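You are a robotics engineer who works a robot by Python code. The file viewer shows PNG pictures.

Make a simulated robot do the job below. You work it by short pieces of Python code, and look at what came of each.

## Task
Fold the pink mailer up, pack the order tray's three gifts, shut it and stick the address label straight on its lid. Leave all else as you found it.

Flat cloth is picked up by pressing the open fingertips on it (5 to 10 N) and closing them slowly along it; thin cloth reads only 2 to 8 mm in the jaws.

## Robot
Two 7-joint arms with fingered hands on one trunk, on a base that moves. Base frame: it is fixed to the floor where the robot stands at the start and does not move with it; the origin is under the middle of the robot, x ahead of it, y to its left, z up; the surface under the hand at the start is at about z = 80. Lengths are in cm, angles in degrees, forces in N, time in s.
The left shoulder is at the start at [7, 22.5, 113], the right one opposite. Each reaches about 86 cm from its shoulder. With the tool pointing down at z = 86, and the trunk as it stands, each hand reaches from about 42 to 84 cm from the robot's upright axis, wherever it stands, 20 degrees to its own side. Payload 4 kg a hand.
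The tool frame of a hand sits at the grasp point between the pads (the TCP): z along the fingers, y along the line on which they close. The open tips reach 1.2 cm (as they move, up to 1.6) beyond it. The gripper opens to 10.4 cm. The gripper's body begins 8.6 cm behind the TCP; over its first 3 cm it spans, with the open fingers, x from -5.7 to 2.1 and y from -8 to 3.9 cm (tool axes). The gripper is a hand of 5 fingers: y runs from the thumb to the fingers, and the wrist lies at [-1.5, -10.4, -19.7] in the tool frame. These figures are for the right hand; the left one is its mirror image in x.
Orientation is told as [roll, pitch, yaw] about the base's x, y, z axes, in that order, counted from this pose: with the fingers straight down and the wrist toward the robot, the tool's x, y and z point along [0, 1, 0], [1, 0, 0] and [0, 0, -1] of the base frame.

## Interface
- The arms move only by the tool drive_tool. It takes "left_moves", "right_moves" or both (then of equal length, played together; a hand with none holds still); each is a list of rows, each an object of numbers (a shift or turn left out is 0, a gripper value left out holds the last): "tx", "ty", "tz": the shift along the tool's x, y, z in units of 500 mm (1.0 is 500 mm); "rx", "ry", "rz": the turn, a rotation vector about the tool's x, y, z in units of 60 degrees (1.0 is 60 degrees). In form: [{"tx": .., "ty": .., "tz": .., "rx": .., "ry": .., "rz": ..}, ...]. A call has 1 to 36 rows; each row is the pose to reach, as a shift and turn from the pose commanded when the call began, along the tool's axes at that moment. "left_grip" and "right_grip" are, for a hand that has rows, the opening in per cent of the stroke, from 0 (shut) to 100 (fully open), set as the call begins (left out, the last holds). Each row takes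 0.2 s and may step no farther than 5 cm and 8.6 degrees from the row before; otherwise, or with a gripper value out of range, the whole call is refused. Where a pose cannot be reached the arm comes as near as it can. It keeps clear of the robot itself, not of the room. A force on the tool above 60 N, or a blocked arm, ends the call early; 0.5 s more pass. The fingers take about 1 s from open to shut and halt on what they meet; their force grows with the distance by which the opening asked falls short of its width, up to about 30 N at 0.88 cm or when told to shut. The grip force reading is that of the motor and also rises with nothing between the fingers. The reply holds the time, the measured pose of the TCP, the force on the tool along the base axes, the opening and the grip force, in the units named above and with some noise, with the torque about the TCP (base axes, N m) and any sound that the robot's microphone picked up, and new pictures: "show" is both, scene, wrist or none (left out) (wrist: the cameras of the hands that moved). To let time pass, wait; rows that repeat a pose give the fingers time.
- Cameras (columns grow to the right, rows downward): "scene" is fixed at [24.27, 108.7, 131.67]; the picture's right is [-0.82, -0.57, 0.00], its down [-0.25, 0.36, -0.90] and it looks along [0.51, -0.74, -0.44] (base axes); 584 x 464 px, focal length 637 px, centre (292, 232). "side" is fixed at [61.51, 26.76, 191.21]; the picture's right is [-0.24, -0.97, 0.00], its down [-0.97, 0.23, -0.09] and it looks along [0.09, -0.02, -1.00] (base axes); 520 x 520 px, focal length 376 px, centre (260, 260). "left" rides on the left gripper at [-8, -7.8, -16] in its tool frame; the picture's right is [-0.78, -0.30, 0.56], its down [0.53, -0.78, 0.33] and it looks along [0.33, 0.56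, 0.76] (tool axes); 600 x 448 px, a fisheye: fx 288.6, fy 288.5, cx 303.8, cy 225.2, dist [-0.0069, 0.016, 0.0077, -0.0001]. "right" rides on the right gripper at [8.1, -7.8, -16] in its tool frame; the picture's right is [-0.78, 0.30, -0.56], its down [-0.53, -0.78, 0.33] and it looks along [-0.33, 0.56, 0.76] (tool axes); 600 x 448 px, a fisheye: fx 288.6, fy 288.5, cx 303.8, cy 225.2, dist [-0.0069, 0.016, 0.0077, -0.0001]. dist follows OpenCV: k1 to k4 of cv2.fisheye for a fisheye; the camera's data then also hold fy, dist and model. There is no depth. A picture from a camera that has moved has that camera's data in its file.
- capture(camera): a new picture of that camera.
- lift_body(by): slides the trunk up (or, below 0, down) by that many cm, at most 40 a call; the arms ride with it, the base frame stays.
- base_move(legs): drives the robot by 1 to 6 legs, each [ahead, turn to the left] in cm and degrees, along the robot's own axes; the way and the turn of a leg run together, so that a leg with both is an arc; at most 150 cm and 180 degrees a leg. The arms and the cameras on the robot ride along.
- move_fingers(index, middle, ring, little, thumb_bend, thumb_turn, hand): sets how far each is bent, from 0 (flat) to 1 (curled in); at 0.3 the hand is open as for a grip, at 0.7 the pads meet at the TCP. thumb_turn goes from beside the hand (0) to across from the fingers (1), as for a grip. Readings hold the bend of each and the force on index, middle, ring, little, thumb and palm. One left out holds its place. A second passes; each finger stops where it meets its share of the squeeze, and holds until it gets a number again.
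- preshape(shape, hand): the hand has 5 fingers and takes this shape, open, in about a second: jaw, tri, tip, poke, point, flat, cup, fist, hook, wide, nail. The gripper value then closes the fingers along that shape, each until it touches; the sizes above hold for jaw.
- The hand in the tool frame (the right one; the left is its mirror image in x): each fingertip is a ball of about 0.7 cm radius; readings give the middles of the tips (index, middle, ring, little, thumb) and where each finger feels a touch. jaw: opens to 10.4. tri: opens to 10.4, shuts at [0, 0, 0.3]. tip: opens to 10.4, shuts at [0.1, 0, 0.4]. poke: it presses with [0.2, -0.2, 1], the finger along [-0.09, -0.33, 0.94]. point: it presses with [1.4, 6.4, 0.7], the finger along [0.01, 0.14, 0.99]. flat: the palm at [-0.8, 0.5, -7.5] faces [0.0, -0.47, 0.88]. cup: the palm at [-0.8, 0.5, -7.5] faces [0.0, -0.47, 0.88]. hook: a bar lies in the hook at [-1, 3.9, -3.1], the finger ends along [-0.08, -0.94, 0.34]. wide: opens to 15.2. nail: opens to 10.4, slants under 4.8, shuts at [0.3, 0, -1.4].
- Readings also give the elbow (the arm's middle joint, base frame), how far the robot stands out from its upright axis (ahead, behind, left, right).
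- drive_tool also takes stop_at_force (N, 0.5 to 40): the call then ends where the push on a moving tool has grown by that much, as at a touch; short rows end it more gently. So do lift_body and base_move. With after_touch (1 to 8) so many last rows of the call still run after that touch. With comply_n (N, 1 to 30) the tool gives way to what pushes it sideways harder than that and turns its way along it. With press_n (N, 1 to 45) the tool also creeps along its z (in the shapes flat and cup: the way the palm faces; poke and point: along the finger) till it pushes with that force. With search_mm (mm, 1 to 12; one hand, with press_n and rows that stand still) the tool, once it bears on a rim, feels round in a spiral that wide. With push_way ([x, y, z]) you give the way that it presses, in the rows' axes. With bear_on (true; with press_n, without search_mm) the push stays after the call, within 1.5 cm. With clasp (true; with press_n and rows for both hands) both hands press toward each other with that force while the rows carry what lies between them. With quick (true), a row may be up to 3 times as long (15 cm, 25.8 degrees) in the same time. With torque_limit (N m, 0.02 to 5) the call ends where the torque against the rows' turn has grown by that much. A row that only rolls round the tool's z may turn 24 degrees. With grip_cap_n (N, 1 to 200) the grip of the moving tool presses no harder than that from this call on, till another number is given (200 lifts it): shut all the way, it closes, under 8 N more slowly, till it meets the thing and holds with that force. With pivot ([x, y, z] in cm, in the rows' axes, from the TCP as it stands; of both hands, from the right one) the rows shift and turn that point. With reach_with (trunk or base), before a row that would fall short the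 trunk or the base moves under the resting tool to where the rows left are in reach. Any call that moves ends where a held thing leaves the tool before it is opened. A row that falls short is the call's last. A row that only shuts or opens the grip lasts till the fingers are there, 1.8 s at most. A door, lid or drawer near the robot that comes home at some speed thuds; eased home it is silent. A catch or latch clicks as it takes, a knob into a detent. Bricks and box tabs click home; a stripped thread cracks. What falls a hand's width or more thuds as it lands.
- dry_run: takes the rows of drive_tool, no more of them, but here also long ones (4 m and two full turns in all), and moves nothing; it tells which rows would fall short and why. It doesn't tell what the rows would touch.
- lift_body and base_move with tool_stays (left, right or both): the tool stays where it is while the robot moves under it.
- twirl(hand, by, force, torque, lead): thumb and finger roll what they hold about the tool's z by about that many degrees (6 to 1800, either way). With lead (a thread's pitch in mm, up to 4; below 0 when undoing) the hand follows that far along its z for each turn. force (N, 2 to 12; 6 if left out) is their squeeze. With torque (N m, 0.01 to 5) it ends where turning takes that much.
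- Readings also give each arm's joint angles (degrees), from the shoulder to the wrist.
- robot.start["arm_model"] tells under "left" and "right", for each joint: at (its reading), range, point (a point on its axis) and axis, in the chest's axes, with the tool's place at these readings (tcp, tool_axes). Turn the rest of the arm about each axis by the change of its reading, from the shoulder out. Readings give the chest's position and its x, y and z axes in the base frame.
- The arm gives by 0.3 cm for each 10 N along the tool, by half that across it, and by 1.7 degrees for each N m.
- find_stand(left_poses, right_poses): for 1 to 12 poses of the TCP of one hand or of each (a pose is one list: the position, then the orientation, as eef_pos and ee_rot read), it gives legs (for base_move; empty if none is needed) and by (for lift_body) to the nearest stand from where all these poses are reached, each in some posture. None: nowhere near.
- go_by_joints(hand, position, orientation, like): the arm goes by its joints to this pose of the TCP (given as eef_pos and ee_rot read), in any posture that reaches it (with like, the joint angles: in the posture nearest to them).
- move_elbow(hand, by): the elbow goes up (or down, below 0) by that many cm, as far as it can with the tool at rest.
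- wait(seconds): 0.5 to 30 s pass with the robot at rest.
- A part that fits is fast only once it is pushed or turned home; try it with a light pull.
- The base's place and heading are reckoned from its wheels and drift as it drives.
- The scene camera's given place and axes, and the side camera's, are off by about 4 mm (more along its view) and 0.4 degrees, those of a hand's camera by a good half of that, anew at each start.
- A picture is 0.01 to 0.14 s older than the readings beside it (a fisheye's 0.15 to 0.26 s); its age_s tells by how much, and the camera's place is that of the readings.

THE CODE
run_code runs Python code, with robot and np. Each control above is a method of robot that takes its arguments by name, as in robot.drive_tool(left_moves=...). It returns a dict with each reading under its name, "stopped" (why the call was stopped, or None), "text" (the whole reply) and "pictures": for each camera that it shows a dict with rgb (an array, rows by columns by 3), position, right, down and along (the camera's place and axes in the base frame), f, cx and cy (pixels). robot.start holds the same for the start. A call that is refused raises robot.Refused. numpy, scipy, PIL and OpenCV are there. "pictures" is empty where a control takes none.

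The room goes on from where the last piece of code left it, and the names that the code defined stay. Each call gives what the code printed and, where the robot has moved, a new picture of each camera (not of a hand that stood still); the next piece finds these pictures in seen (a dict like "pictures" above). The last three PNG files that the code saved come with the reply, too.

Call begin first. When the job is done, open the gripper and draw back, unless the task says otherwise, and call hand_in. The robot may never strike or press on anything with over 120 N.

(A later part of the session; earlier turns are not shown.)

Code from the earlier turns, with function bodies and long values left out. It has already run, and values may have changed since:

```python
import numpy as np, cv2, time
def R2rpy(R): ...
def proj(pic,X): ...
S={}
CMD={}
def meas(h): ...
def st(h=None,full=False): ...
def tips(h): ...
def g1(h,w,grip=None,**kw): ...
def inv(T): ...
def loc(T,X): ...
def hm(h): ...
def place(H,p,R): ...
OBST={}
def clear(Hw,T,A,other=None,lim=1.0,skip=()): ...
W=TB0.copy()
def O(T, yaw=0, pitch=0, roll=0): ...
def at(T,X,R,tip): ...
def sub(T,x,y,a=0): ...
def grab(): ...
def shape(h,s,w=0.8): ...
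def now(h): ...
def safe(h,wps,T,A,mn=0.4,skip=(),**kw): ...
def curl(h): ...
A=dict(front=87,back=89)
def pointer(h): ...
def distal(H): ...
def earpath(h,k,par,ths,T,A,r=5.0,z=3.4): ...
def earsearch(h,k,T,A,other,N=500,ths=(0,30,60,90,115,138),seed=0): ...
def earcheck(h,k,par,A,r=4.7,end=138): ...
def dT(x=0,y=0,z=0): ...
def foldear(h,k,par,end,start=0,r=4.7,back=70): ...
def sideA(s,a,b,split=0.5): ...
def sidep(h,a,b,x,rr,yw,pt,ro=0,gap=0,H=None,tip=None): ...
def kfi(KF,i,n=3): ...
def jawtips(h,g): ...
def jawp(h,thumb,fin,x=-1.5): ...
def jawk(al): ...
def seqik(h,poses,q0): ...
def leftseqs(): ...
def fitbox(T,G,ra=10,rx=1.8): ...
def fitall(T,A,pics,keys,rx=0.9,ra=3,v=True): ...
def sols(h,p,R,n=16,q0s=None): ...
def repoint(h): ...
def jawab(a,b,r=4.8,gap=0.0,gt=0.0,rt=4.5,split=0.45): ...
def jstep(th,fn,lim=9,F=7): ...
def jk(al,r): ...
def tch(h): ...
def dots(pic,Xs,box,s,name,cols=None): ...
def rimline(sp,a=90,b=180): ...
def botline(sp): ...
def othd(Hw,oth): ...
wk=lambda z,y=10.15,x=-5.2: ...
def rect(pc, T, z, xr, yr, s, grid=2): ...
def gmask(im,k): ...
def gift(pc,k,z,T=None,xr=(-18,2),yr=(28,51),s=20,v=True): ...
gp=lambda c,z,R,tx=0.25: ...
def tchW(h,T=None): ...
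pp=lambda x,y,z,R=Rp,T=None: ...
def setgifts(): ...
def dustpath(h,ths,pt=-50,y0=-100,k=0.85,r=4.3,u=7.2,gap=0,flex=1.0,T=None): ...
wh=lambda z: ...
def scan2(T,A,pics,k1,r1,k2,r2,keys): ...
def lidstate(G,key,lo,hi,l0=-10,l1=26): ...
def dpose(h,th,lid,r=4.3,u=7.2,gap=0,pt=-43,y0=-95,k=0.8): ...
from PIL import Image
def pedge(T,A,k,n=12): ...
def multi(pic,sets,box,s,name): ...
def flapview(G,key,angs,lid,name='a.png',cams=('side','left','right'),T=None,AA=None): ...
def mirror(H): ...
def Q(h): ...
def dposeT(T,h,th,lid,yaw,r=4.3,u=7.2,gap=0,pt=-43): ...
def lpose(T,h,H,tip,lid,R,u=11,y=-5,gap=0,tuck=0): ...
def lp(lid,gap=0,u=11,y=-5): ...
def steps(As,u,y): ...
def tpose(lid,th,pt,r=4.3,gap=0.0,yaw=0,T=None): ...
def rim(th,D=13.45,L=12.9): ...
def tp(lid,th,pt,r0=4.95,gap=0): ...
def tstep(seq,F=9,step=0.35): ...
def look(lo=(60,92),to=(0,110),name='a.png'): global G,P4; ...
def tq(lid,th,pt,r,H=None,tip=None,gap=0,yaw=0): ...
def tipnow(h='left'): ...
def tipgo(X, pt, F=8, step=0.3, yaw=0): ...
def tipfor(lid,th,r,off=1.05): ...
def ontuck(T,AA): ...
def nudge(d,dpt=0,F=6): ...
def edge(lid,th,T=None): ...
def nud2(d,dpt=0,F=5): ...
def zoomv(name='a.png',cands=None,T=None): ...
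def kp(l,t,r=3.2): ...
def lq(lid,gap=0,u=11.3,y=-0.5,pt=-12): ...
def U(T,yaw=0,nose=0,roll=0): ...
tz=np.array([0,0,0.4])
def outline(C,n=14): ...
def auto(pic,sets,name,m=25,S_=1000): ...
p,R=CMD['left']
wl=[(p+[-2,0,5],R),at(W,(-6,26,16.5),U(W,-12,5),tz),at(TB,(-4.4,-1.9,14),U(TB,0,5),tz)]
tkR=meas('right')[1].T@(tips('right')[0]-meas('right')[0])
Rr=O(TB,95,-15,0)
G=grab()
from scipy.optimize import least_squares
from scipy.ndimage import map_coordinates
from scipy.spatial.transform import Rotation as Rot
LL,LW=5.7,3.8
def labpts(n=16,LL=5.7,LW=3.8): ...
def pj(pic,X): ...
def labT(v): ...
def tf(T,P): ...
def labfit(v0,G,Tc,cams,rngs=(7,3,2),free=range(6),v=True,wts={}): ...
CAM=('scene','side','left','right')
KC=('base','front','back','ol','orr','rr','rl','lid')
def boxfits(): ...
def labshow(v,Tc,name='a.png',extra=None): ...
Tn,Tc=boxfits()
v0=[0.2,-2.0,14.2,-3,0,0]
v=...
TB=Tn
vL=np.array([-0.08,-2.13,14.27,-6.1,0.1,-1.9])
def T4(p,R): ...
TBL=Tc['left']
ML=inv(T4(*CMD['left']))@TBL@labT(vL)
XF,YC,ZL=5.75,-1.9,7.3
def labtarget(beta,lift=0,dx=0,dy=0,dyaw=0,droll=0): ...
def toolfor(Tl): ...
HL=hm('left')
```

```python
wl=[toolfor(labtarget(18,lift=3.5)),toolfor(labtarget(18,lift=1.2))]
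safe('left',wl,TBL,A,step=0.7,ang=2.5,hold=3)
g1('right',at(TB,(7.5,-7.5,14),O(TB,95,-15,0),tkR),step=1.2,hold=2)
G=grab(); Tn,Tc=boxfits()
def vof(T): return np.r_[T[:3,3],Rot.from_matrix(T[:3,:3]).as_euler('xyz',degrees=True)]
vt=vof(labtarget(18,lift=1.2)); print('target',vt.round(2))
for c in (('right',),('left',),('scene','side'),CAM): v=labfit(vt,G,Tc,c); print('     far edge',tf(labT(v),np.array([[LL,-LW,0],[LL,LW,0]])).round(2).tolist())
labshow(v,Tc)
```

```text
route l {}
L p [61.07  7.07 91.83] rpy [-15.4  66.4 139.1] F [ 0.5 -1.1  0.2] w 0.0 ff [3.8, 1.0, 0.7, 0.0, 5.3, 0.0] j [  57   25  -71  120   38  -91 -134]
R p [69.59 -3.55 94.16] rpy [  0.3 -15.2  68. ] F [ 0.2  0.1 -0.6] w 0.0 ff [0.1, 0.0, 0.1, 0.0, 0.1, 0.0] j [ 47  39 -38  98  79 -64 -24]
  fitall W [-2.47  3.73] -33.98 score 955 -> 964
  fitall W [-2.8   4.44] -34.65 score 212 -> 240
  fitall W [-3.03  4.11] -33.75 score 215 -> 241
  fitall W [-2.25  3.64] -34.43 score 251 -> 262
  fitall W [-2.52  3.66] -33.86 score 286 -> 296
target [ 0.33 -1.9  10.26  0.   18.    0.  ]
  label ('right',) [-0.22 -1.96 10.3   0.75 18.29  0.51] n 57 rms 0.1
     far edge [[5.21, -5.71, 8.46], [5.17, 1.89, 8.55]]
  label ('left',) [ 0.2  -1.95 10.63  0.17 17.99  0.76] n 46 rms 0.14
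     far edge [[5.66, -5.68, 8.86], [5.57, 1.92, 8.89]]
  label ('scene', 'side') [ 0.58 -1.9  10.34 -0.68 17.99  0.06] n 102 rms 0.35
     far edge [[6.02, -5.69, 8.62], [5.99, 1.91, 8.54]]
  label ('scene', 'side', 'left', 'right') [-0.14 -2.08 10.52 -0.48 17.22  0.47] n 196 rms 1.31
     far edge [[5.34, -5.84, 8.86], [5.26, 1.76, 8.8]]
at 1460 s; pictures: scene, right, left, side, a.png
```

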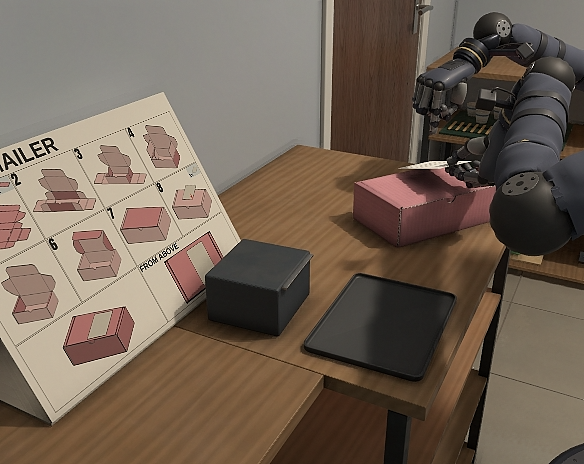

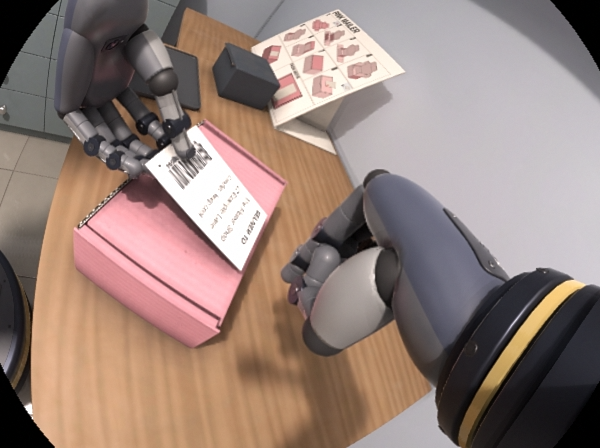

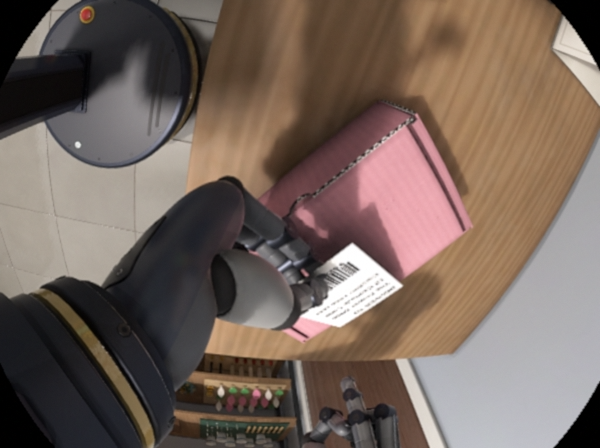

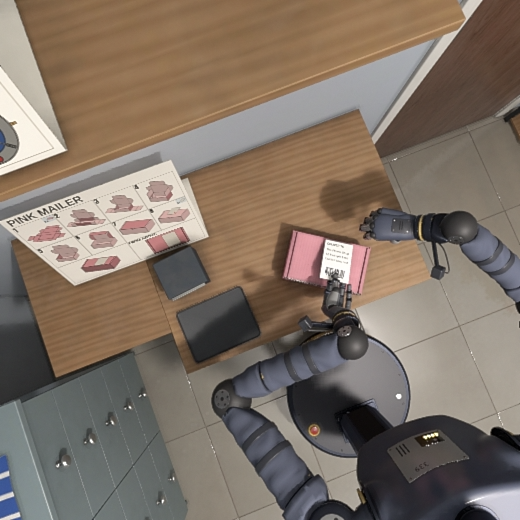

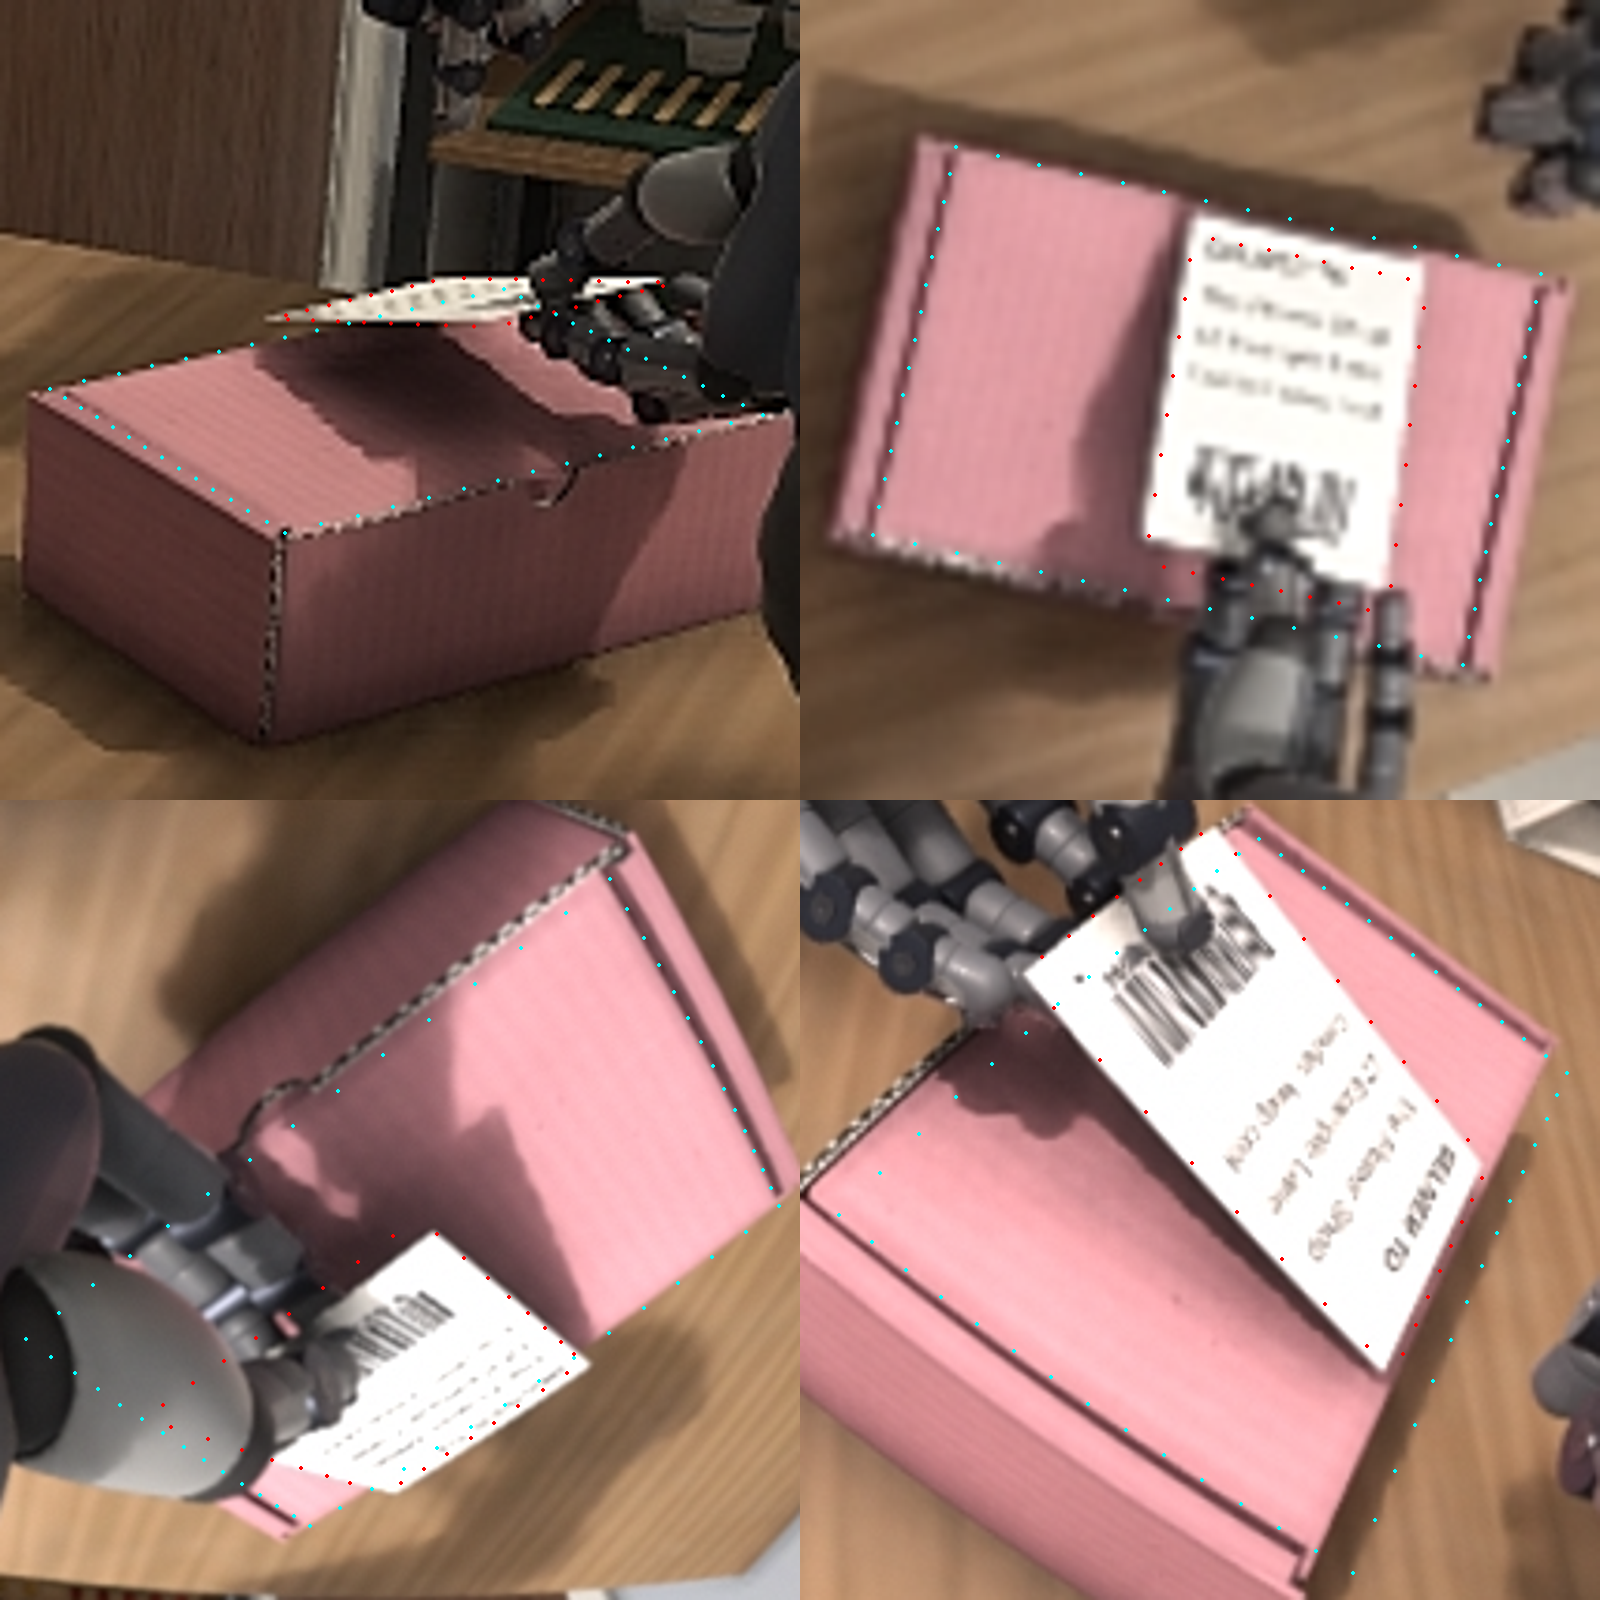

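```python
Tc['right']=fitall(sub(W,-3.15,4.0,-33.8),A,[G['right']],KC,0.4,1.0)
v=labfit(vt+[0.1,0,0,0,0,0],G,Tc,('right',)); print(tf(labT(v),np.array([[LL,-LW,0],[LL,LW,0]])).round(2))
ADJ=dict(dx=-0.1,dy=0.0,dyaw=-0.3)
g1('left',[toolfor(labtarget(18,lift=0.5,**ADJ)),toolfor(labtarget(18,lift=-0.1,**ADJ))],step=0.2,ang=1,hold=3,stop_at_force=2)
G=grab()
vt=vof(labtarget(18,lift=0))
for c in (('right',),('left',),('scene','side')): v=labfit(vt,G,Tc,c); print('     far edge',tf(labT(v),np.array([[LL,-LW,0],[LL,LW,0]])).round(2).tolist())
labshow(v,Tc)
```

```text
fitall W [-3.24  4.13] -34.02 score 342 -> 353
  label ('right',) [ 0.65 -1.95 10.3   0.76 18.29  0.68] n 57 rms 0.1
[[ 6.09 -5.69  8.46]
 [ 6.04  1.91  8.56]]
L p [60.88  7.17 90.48] rpy [-15.4  66.4 139.1] F [0.3 0.  0.2] w 0.0 ff [3.9, 1.0, 0.8, 0.1, 5.8, 0.0] j [  56   25  -72  119   36  -90 -134]
  label ('right',) [ 0.5  -1.88  8.97 -0.02 16.83  0.23] n 58 rms 0.25
     far edge [[5.97, -5.66, 7.32], [5.94, 1.94, 7.32]]
  label ('left',) [ 0.   -1.96  9.24 -0.92 16.54  0.49] n 46 rms 0.15
     far edge [[5.52, -5.71, 7.67], [5.42, 1.89, 7.56]]
  label ('scene', 'side') [ 0.37 -1.9   9.15 -1.28 16.35 -0.21] n 108 rms 0.44
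     far edge [[5.85, -5.72, 7.63], [5.83, 1.88, 7.46]]
at 1463 s; pictures: scene, left, side, a.png
```

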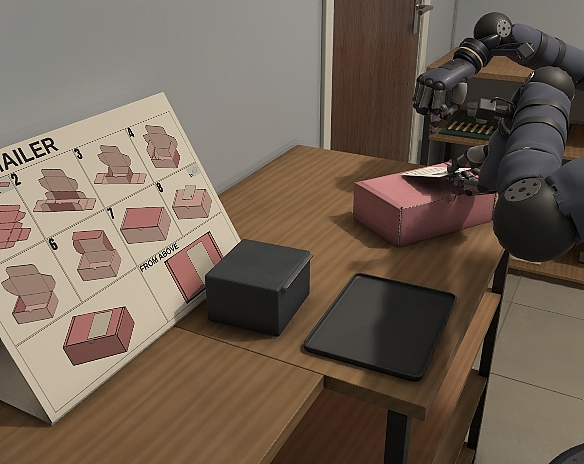

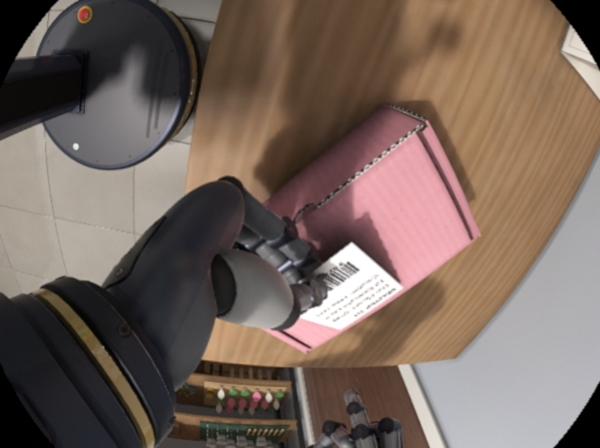

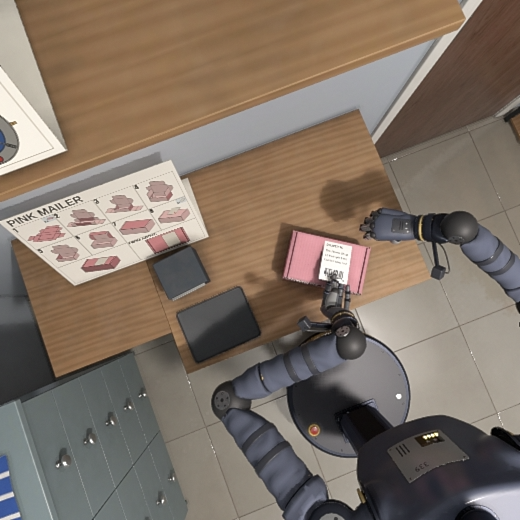

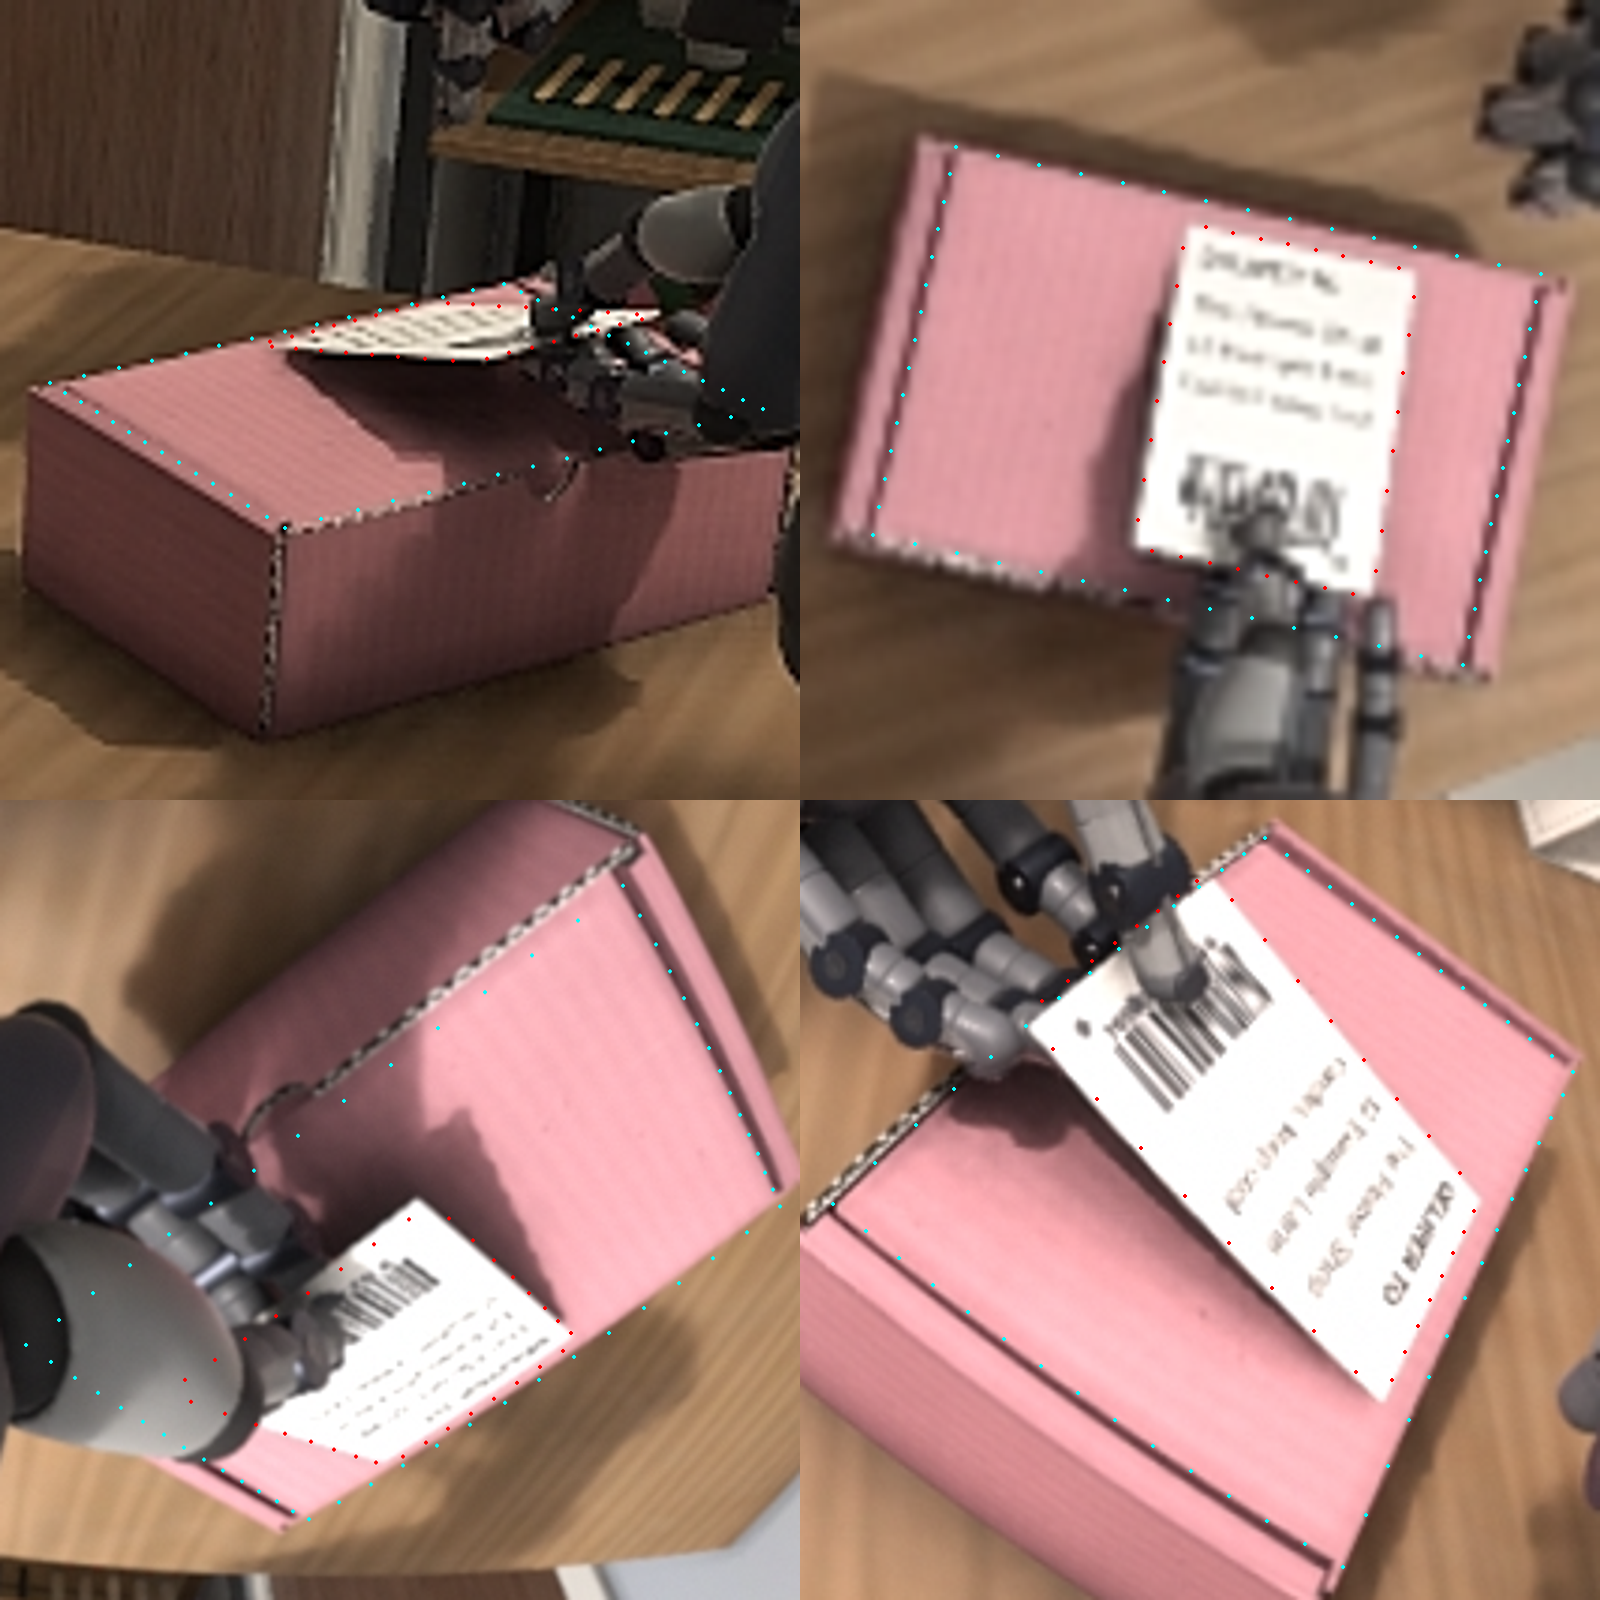

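```python
TBR=Tc['right']
Rr=O(TBR,95,-12,0)
wr=[at(TBR,(5.2,-3.5,12),Rr,tkR),at(TBR,(4.95,-1.9,9.6),Rr,tkR)]
safe('right',wr,TBR,A,step=1.0,ang=4,hold=1)
G=grab(); Tr2=fitall(TBR,A,[G['right']],KC,0.4,1.0); print(loc(Tr2,tips('right'))[0].round(2))
print(othd(now('right'),now('left')) if False else [c for c in clear(now('right'),Tr2,A,other=now('left'),lim=6) if 'other' in c[1]][:2])
labshow(vof(labtarget(16.8,dx=0.15)),{**Tc,'right':Tr2})
```

```text
route r {}
R p [69.21  3.11 89.88] rpy [ -0.1 -12.1  68.5] F [-0.4 -0.4  0.2] w 0.0 ff [0.0, 0.0, 0.1, 0.1, 0.0, 0.1] j [ 48  30 -45  94  68 -62 -19]
  fitall W [-3.3  4.1] -34.1 score 333 -> 345
[ 5.03 -1.74  9.68]
[(6.88, 'other:th3', 'ix2')]
at 1465 s; pictures: scene, right, side, a.png
```

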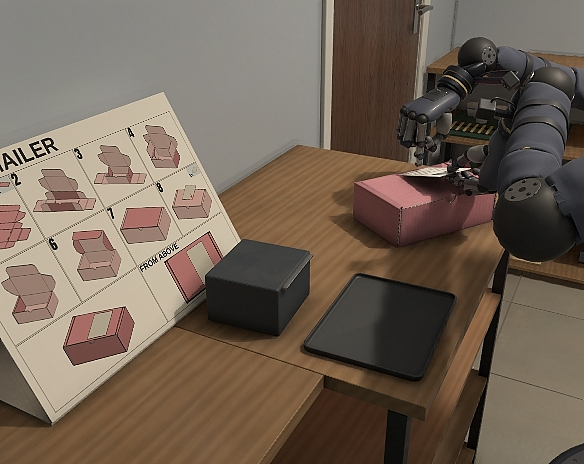

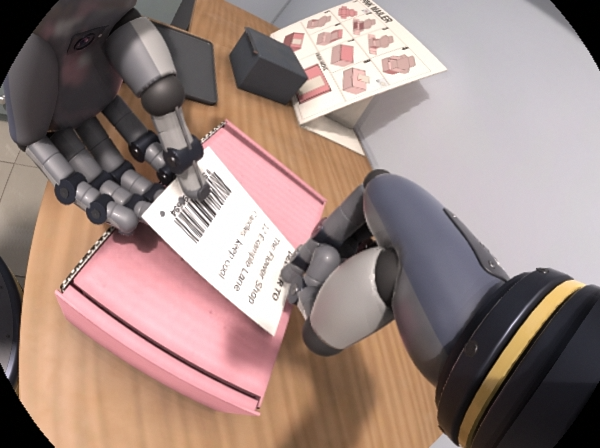

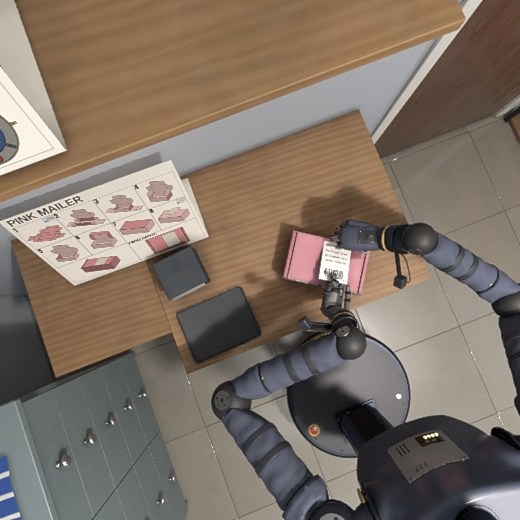

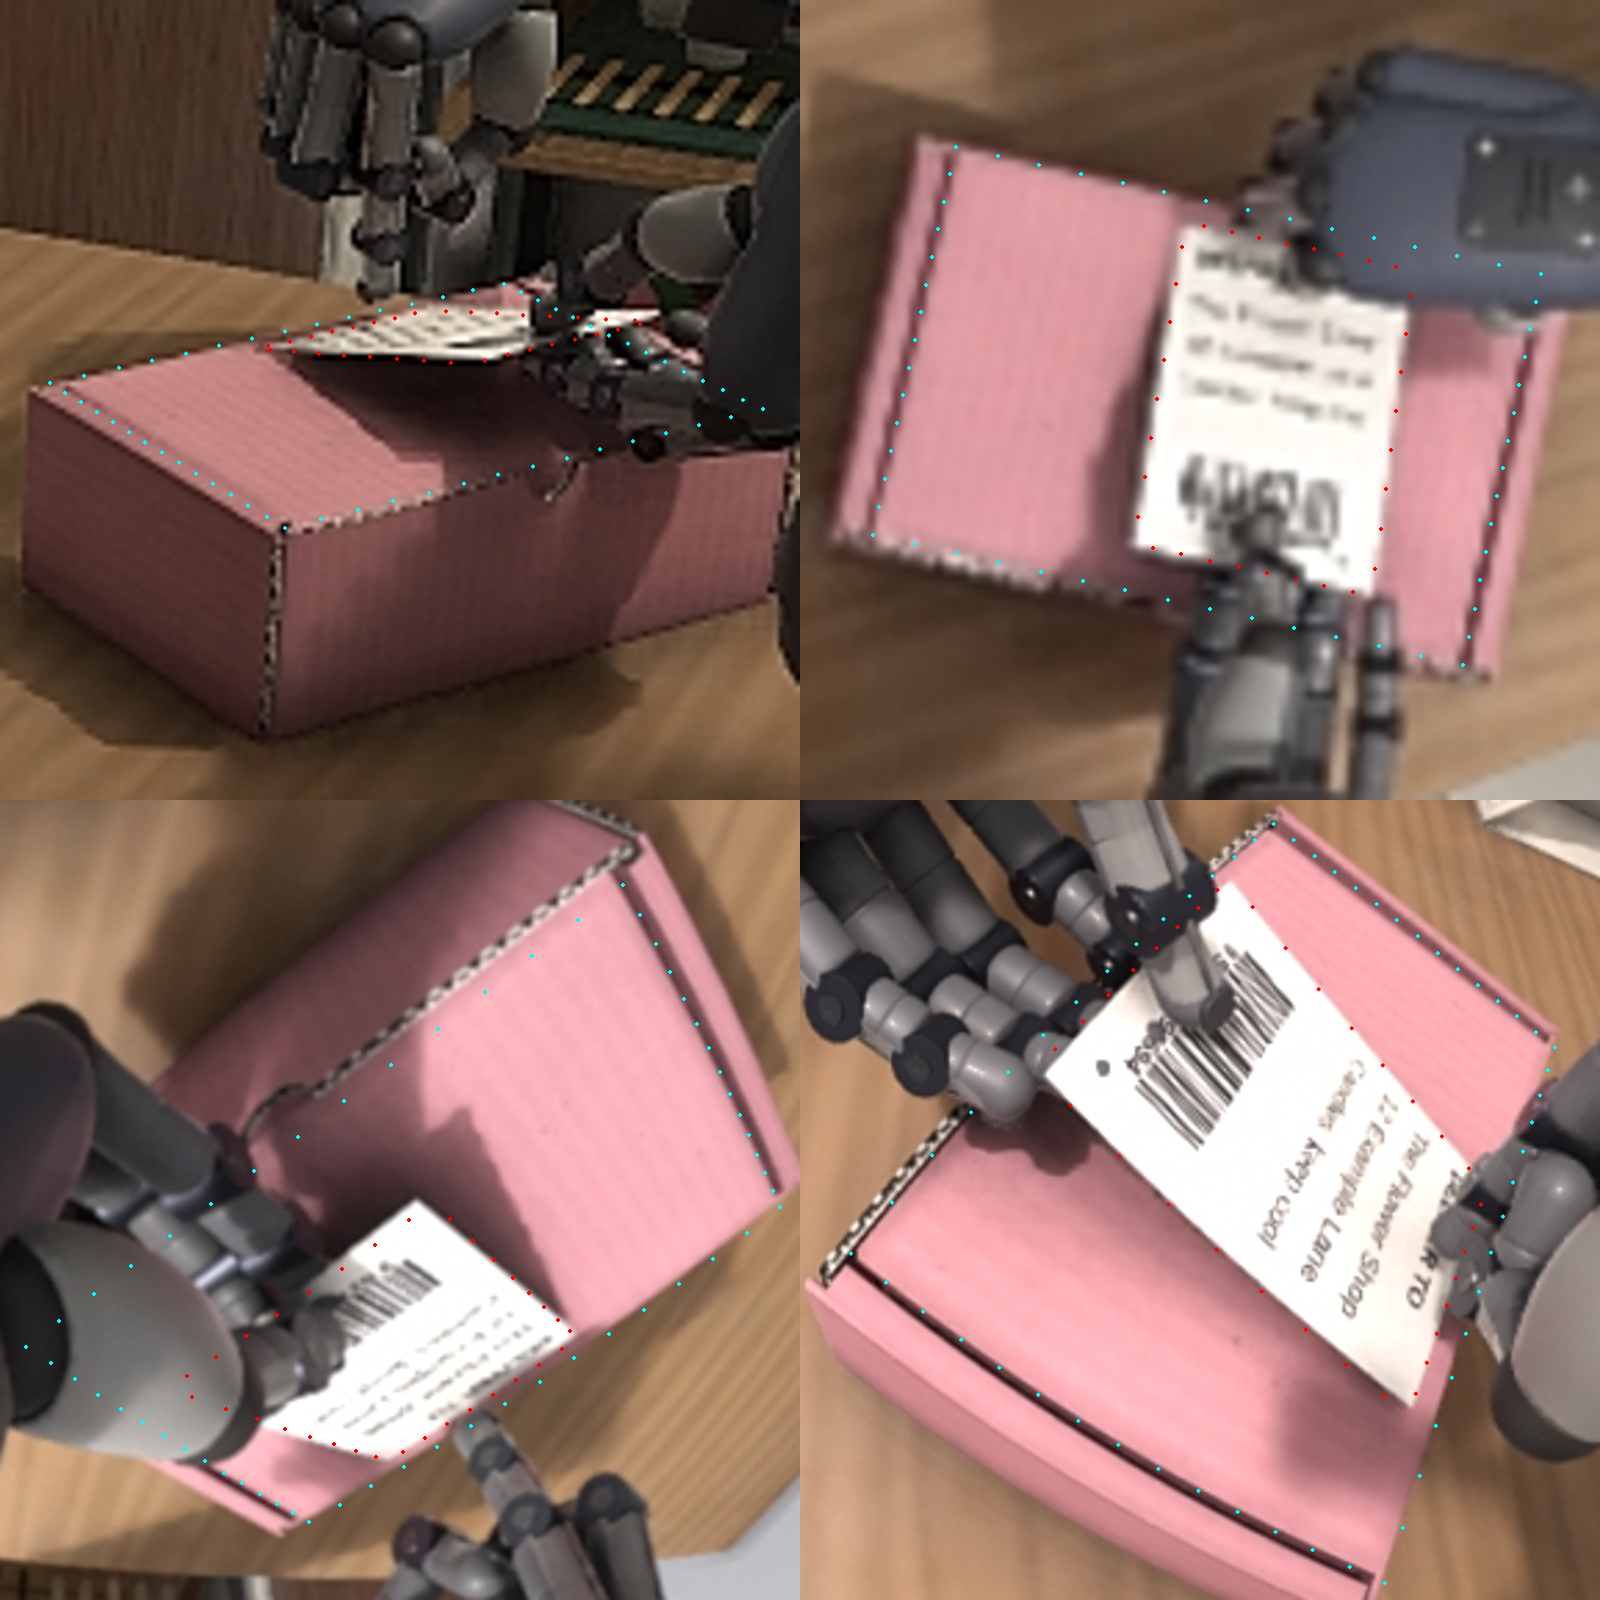

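```python
import inspect
G=grab()
Tn,Tc=boxfits()
print(loc(W,Tn[:3,3]).round(2), R2rpy(Tn[:3,:3]) )
v0=vof(labtarget(17,lift=0,dx=-0.1))
print(v0)
v=labfit(v0,G,Tc,CAM)
for c in CAM: labfit(v,G,Tc,[c],free=[0,1,5])
labshow(v,Tc,'a.png')
st('left'); st('right')
print(np.array([loc(TBL,t) for t in tips('left')]).round(2))
print(np.array([loc(TBR,t) for t in tips('right')]).round(2))
print(S['left_touch'],S['right_touch'])
Image.fromarray(G['scene']['rgb']).resize((1168,928)).save('b.png')
```

```text
fitall W [-2.61  3.83] -33.98 score 938 -> 963
  fitall W [-2.91  4.52] -34.76 score 221 -> 247
  fitall W [-3.13  3.96] -33.86 score 200 -> 211
  fitall W [-2.36  3.72] -34.31 score 290 -> 299
  fitall W [-3.27  4.06] -34.09 score 252 -> 345
[-2.61  3.83  0.  ] [180.     0.    63.77]
[ 0.2  -1.9   8.97  0.   17.    0.  ]
  label ('scene', 'side', 'left', 'right') [ 0.45 -1.89  9.07 -0.71 17.5   1.27] n 167 rms 0.74
  label ['scene'] [ 0.42 -2.35  9.07 -0.71 17.5   1.59] n 47 rms 0.44
  label ['side'] [-0.88 -1.73  9.07 -0.71 17.5   0.38] n 46 rms 0.28
  label ['left'] [ 0.34 -1.93  9.07 -0.71 17.5   1.12] n 38 rms 0.56
  label ['right'] [ 0.48 -1.89  9.07 -0.71 17.5   1.38] n 42 rms 0.63
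L p [60.87  7.16 90.5 ] rpy [-15.4  66.4 139.1] F [ 0.2 -0.8 -0.1] w 0.0 ff [3.9, 1.0, 0.7, 0.1, 5.6, 0.0] j [  56   25  -72  119   36  -90 -134]
R p [69.21  3.11 89.88] rpy [ -0.1 -12.1  68.5] F [-0.4 -0.4  0.2] w 0.0 ff [0.0, 0.0, 0.1, 0.1, 0.0, 0.1] j [ 48  30 -45  94  68 -62 -19]
[[-4.85 -1.42  9.95]
 [-4.79 -3.19  9.89]
 [-5.09 -4.76  9.99]
 [-6.24 -6.24 10.37]
 [-4.51 -2.22 11.05]]
[[ 4.99 -1.8   9.68]
 [ 6.23 -3.14 14.43]
 [ 7.91 -3.52 15.16]
 [ 9.12 -3.65 15.69]
 [ 4.86 -3.15 13.82]]
[[-0.67, -0.08, 0.4], [1.06, -0.17, 0.27], [2.74, -0.44, -0.09], None, [-0.01, -0.1, 0.26]] [None, [-0.88, 2.32, -0.1], None, None, None]
at 1465 s; pictures: a.png, b.png
```

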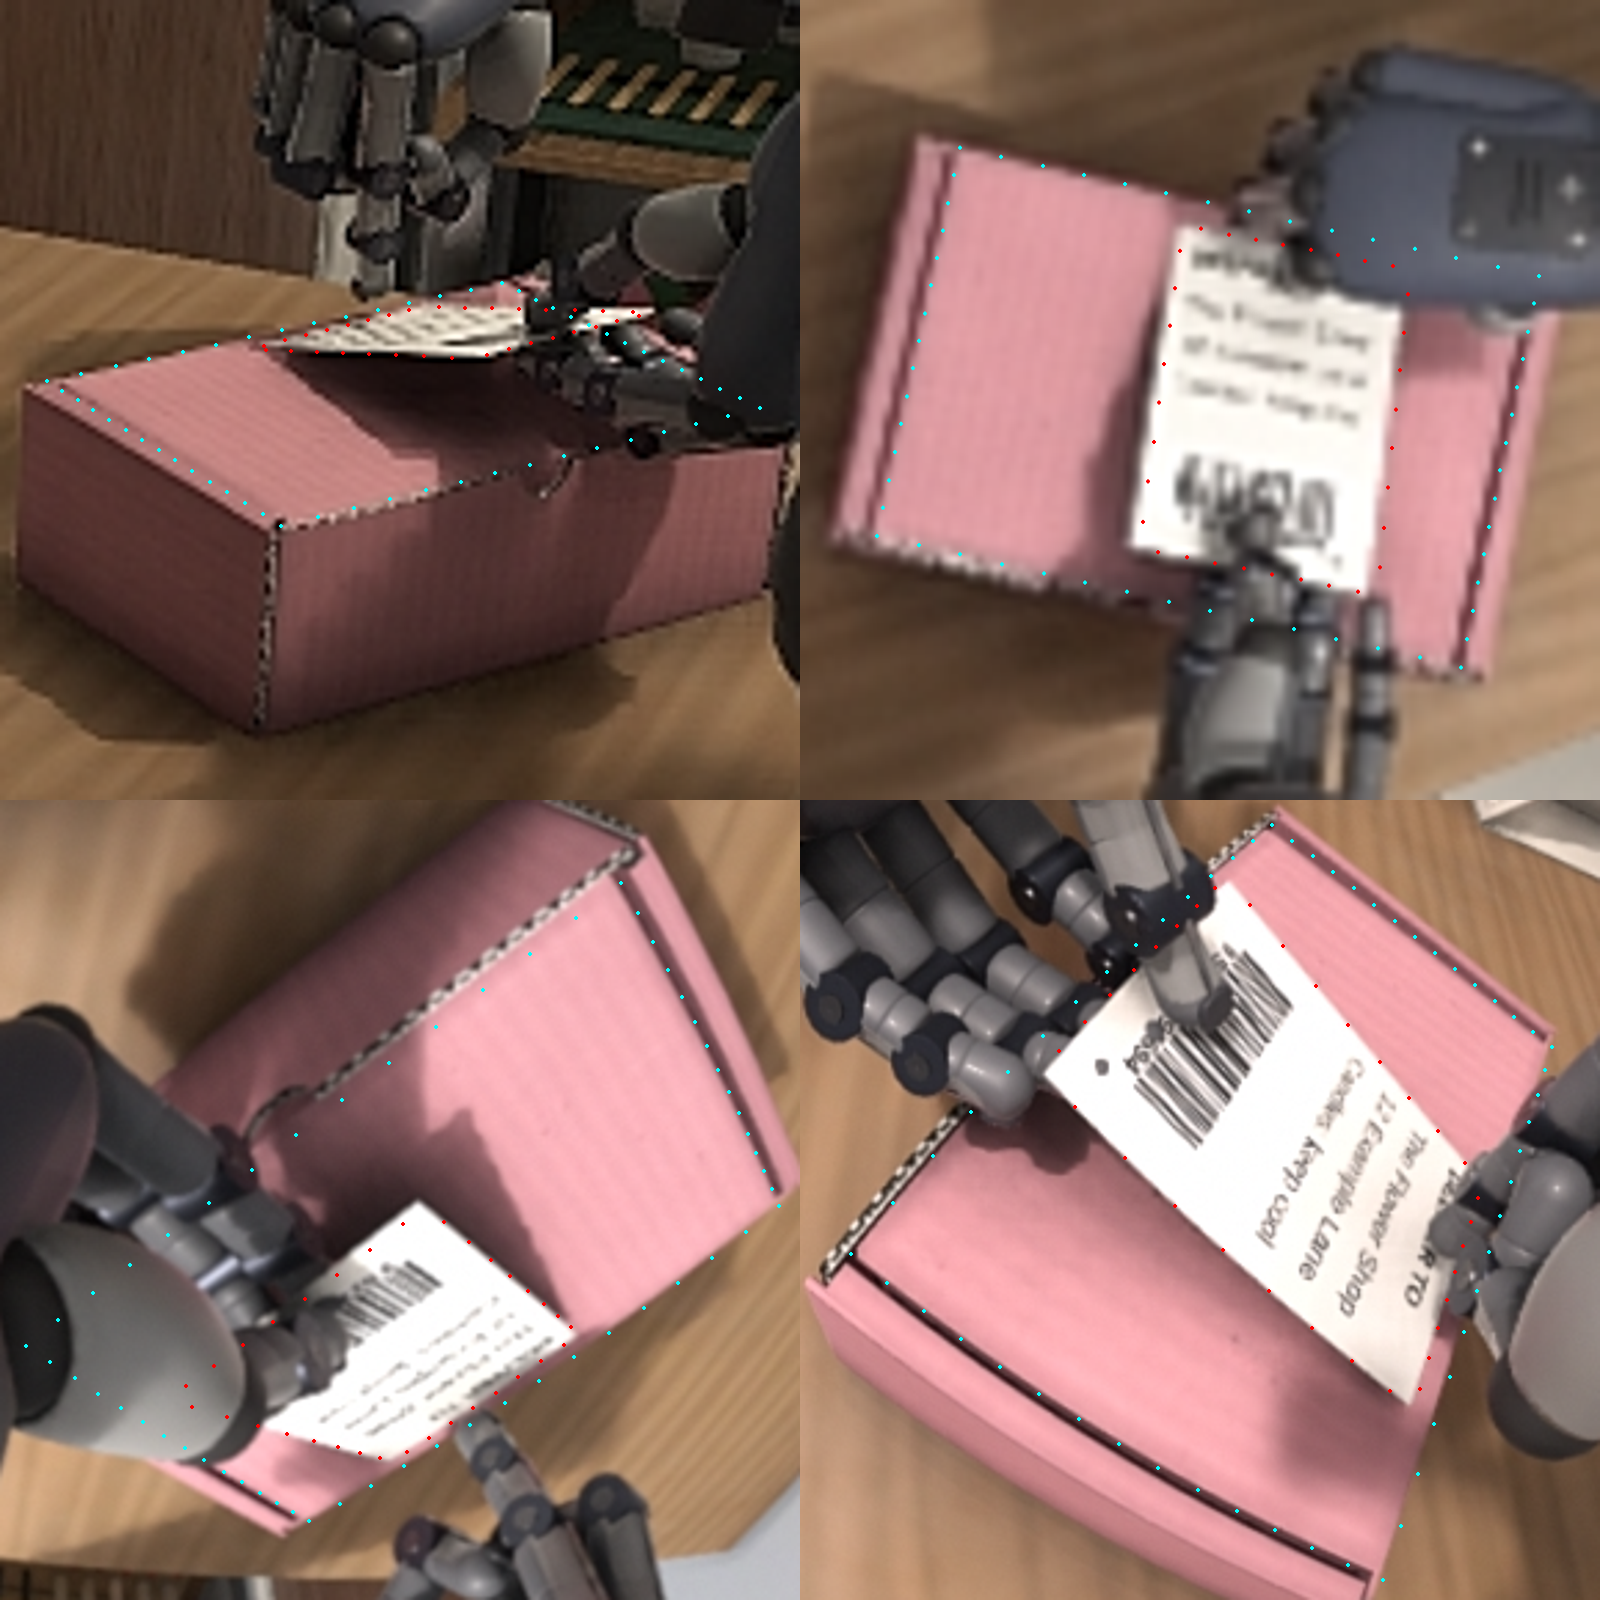

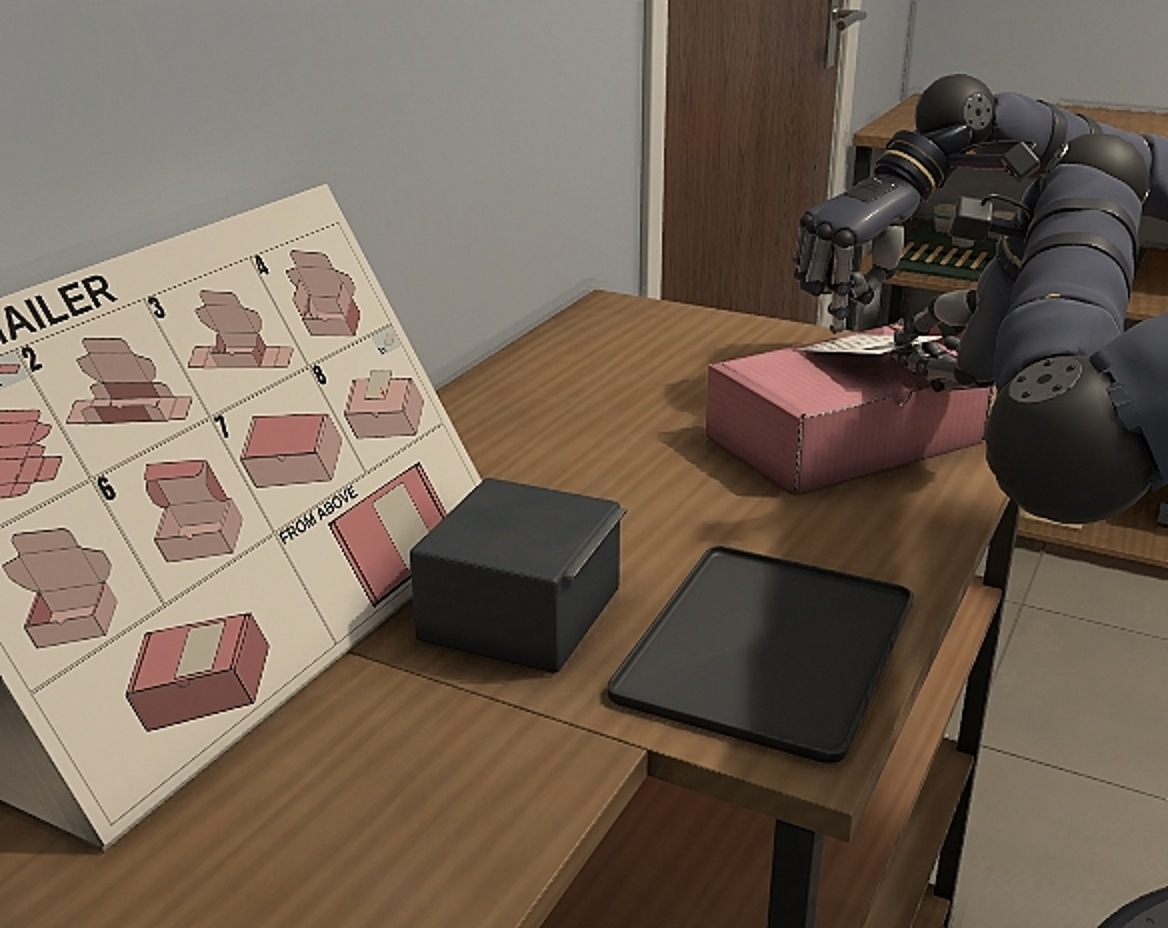

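```python
r=g1('right',at(TBR,(4.7,-1.8,9.3),Rr,tkR),step=0.5)
print(loc(TBR,tips('right')[0]).round(2))
r=g1('right',at(TBR,(4.7,-1.8,7.8),Rr,tkR),step=0.12,stop_at_force=1.8)
print(r['stopped'],loc(TBR,tips('right')[0]).round(2),S['right_touch'])
st('left')
G=grab(); labshow(v,Tc,'a.png')
```

```text
R p [68.97  3.33 89.48] rpy [ -0.2 -12.1  68.9] F [-0.1  0.8  0.4] w 0.0 ff [0.0, 0.0, 0.1, 0.0, 0.1, 0.1] j [ 47  30 -46  94  69 -62 -20]
[ 4.68 -1.71  9.28]
   >> stopped in row 7 (right hand): the force on the tool changed by as much as was asked
R p [68.97  3.24 89.06] rpy [ -0.2 -12.   68.9] F [-0.6  0.4  0.6] w 0.0 ff [0.3, 0.0, 0.1, 0.0, 0.1, 0.0] j [ 47  30 -46  94  68 -61 -20]
stopped in row 7 (right hand): the force on the tool changed by as much as was asked; the commanded pose now lies on the row's line, as far along as the tool got [ 4.76 -1.99  8.88] [[0.47, 0.27, 1.03], None, None, None, None]
L p [60.87  7.18 90.49] rpy [-15.5  66.4 139.1] F [ 0.1 -0.8  0.1] w 0.0 ff [3.6, 0.9, 1.0, 0.0, 5.5, 0.0] j [  56   25  -72  119   36  -90 -134]
at 1467 s; pictures: scene, right, side, a.png
```

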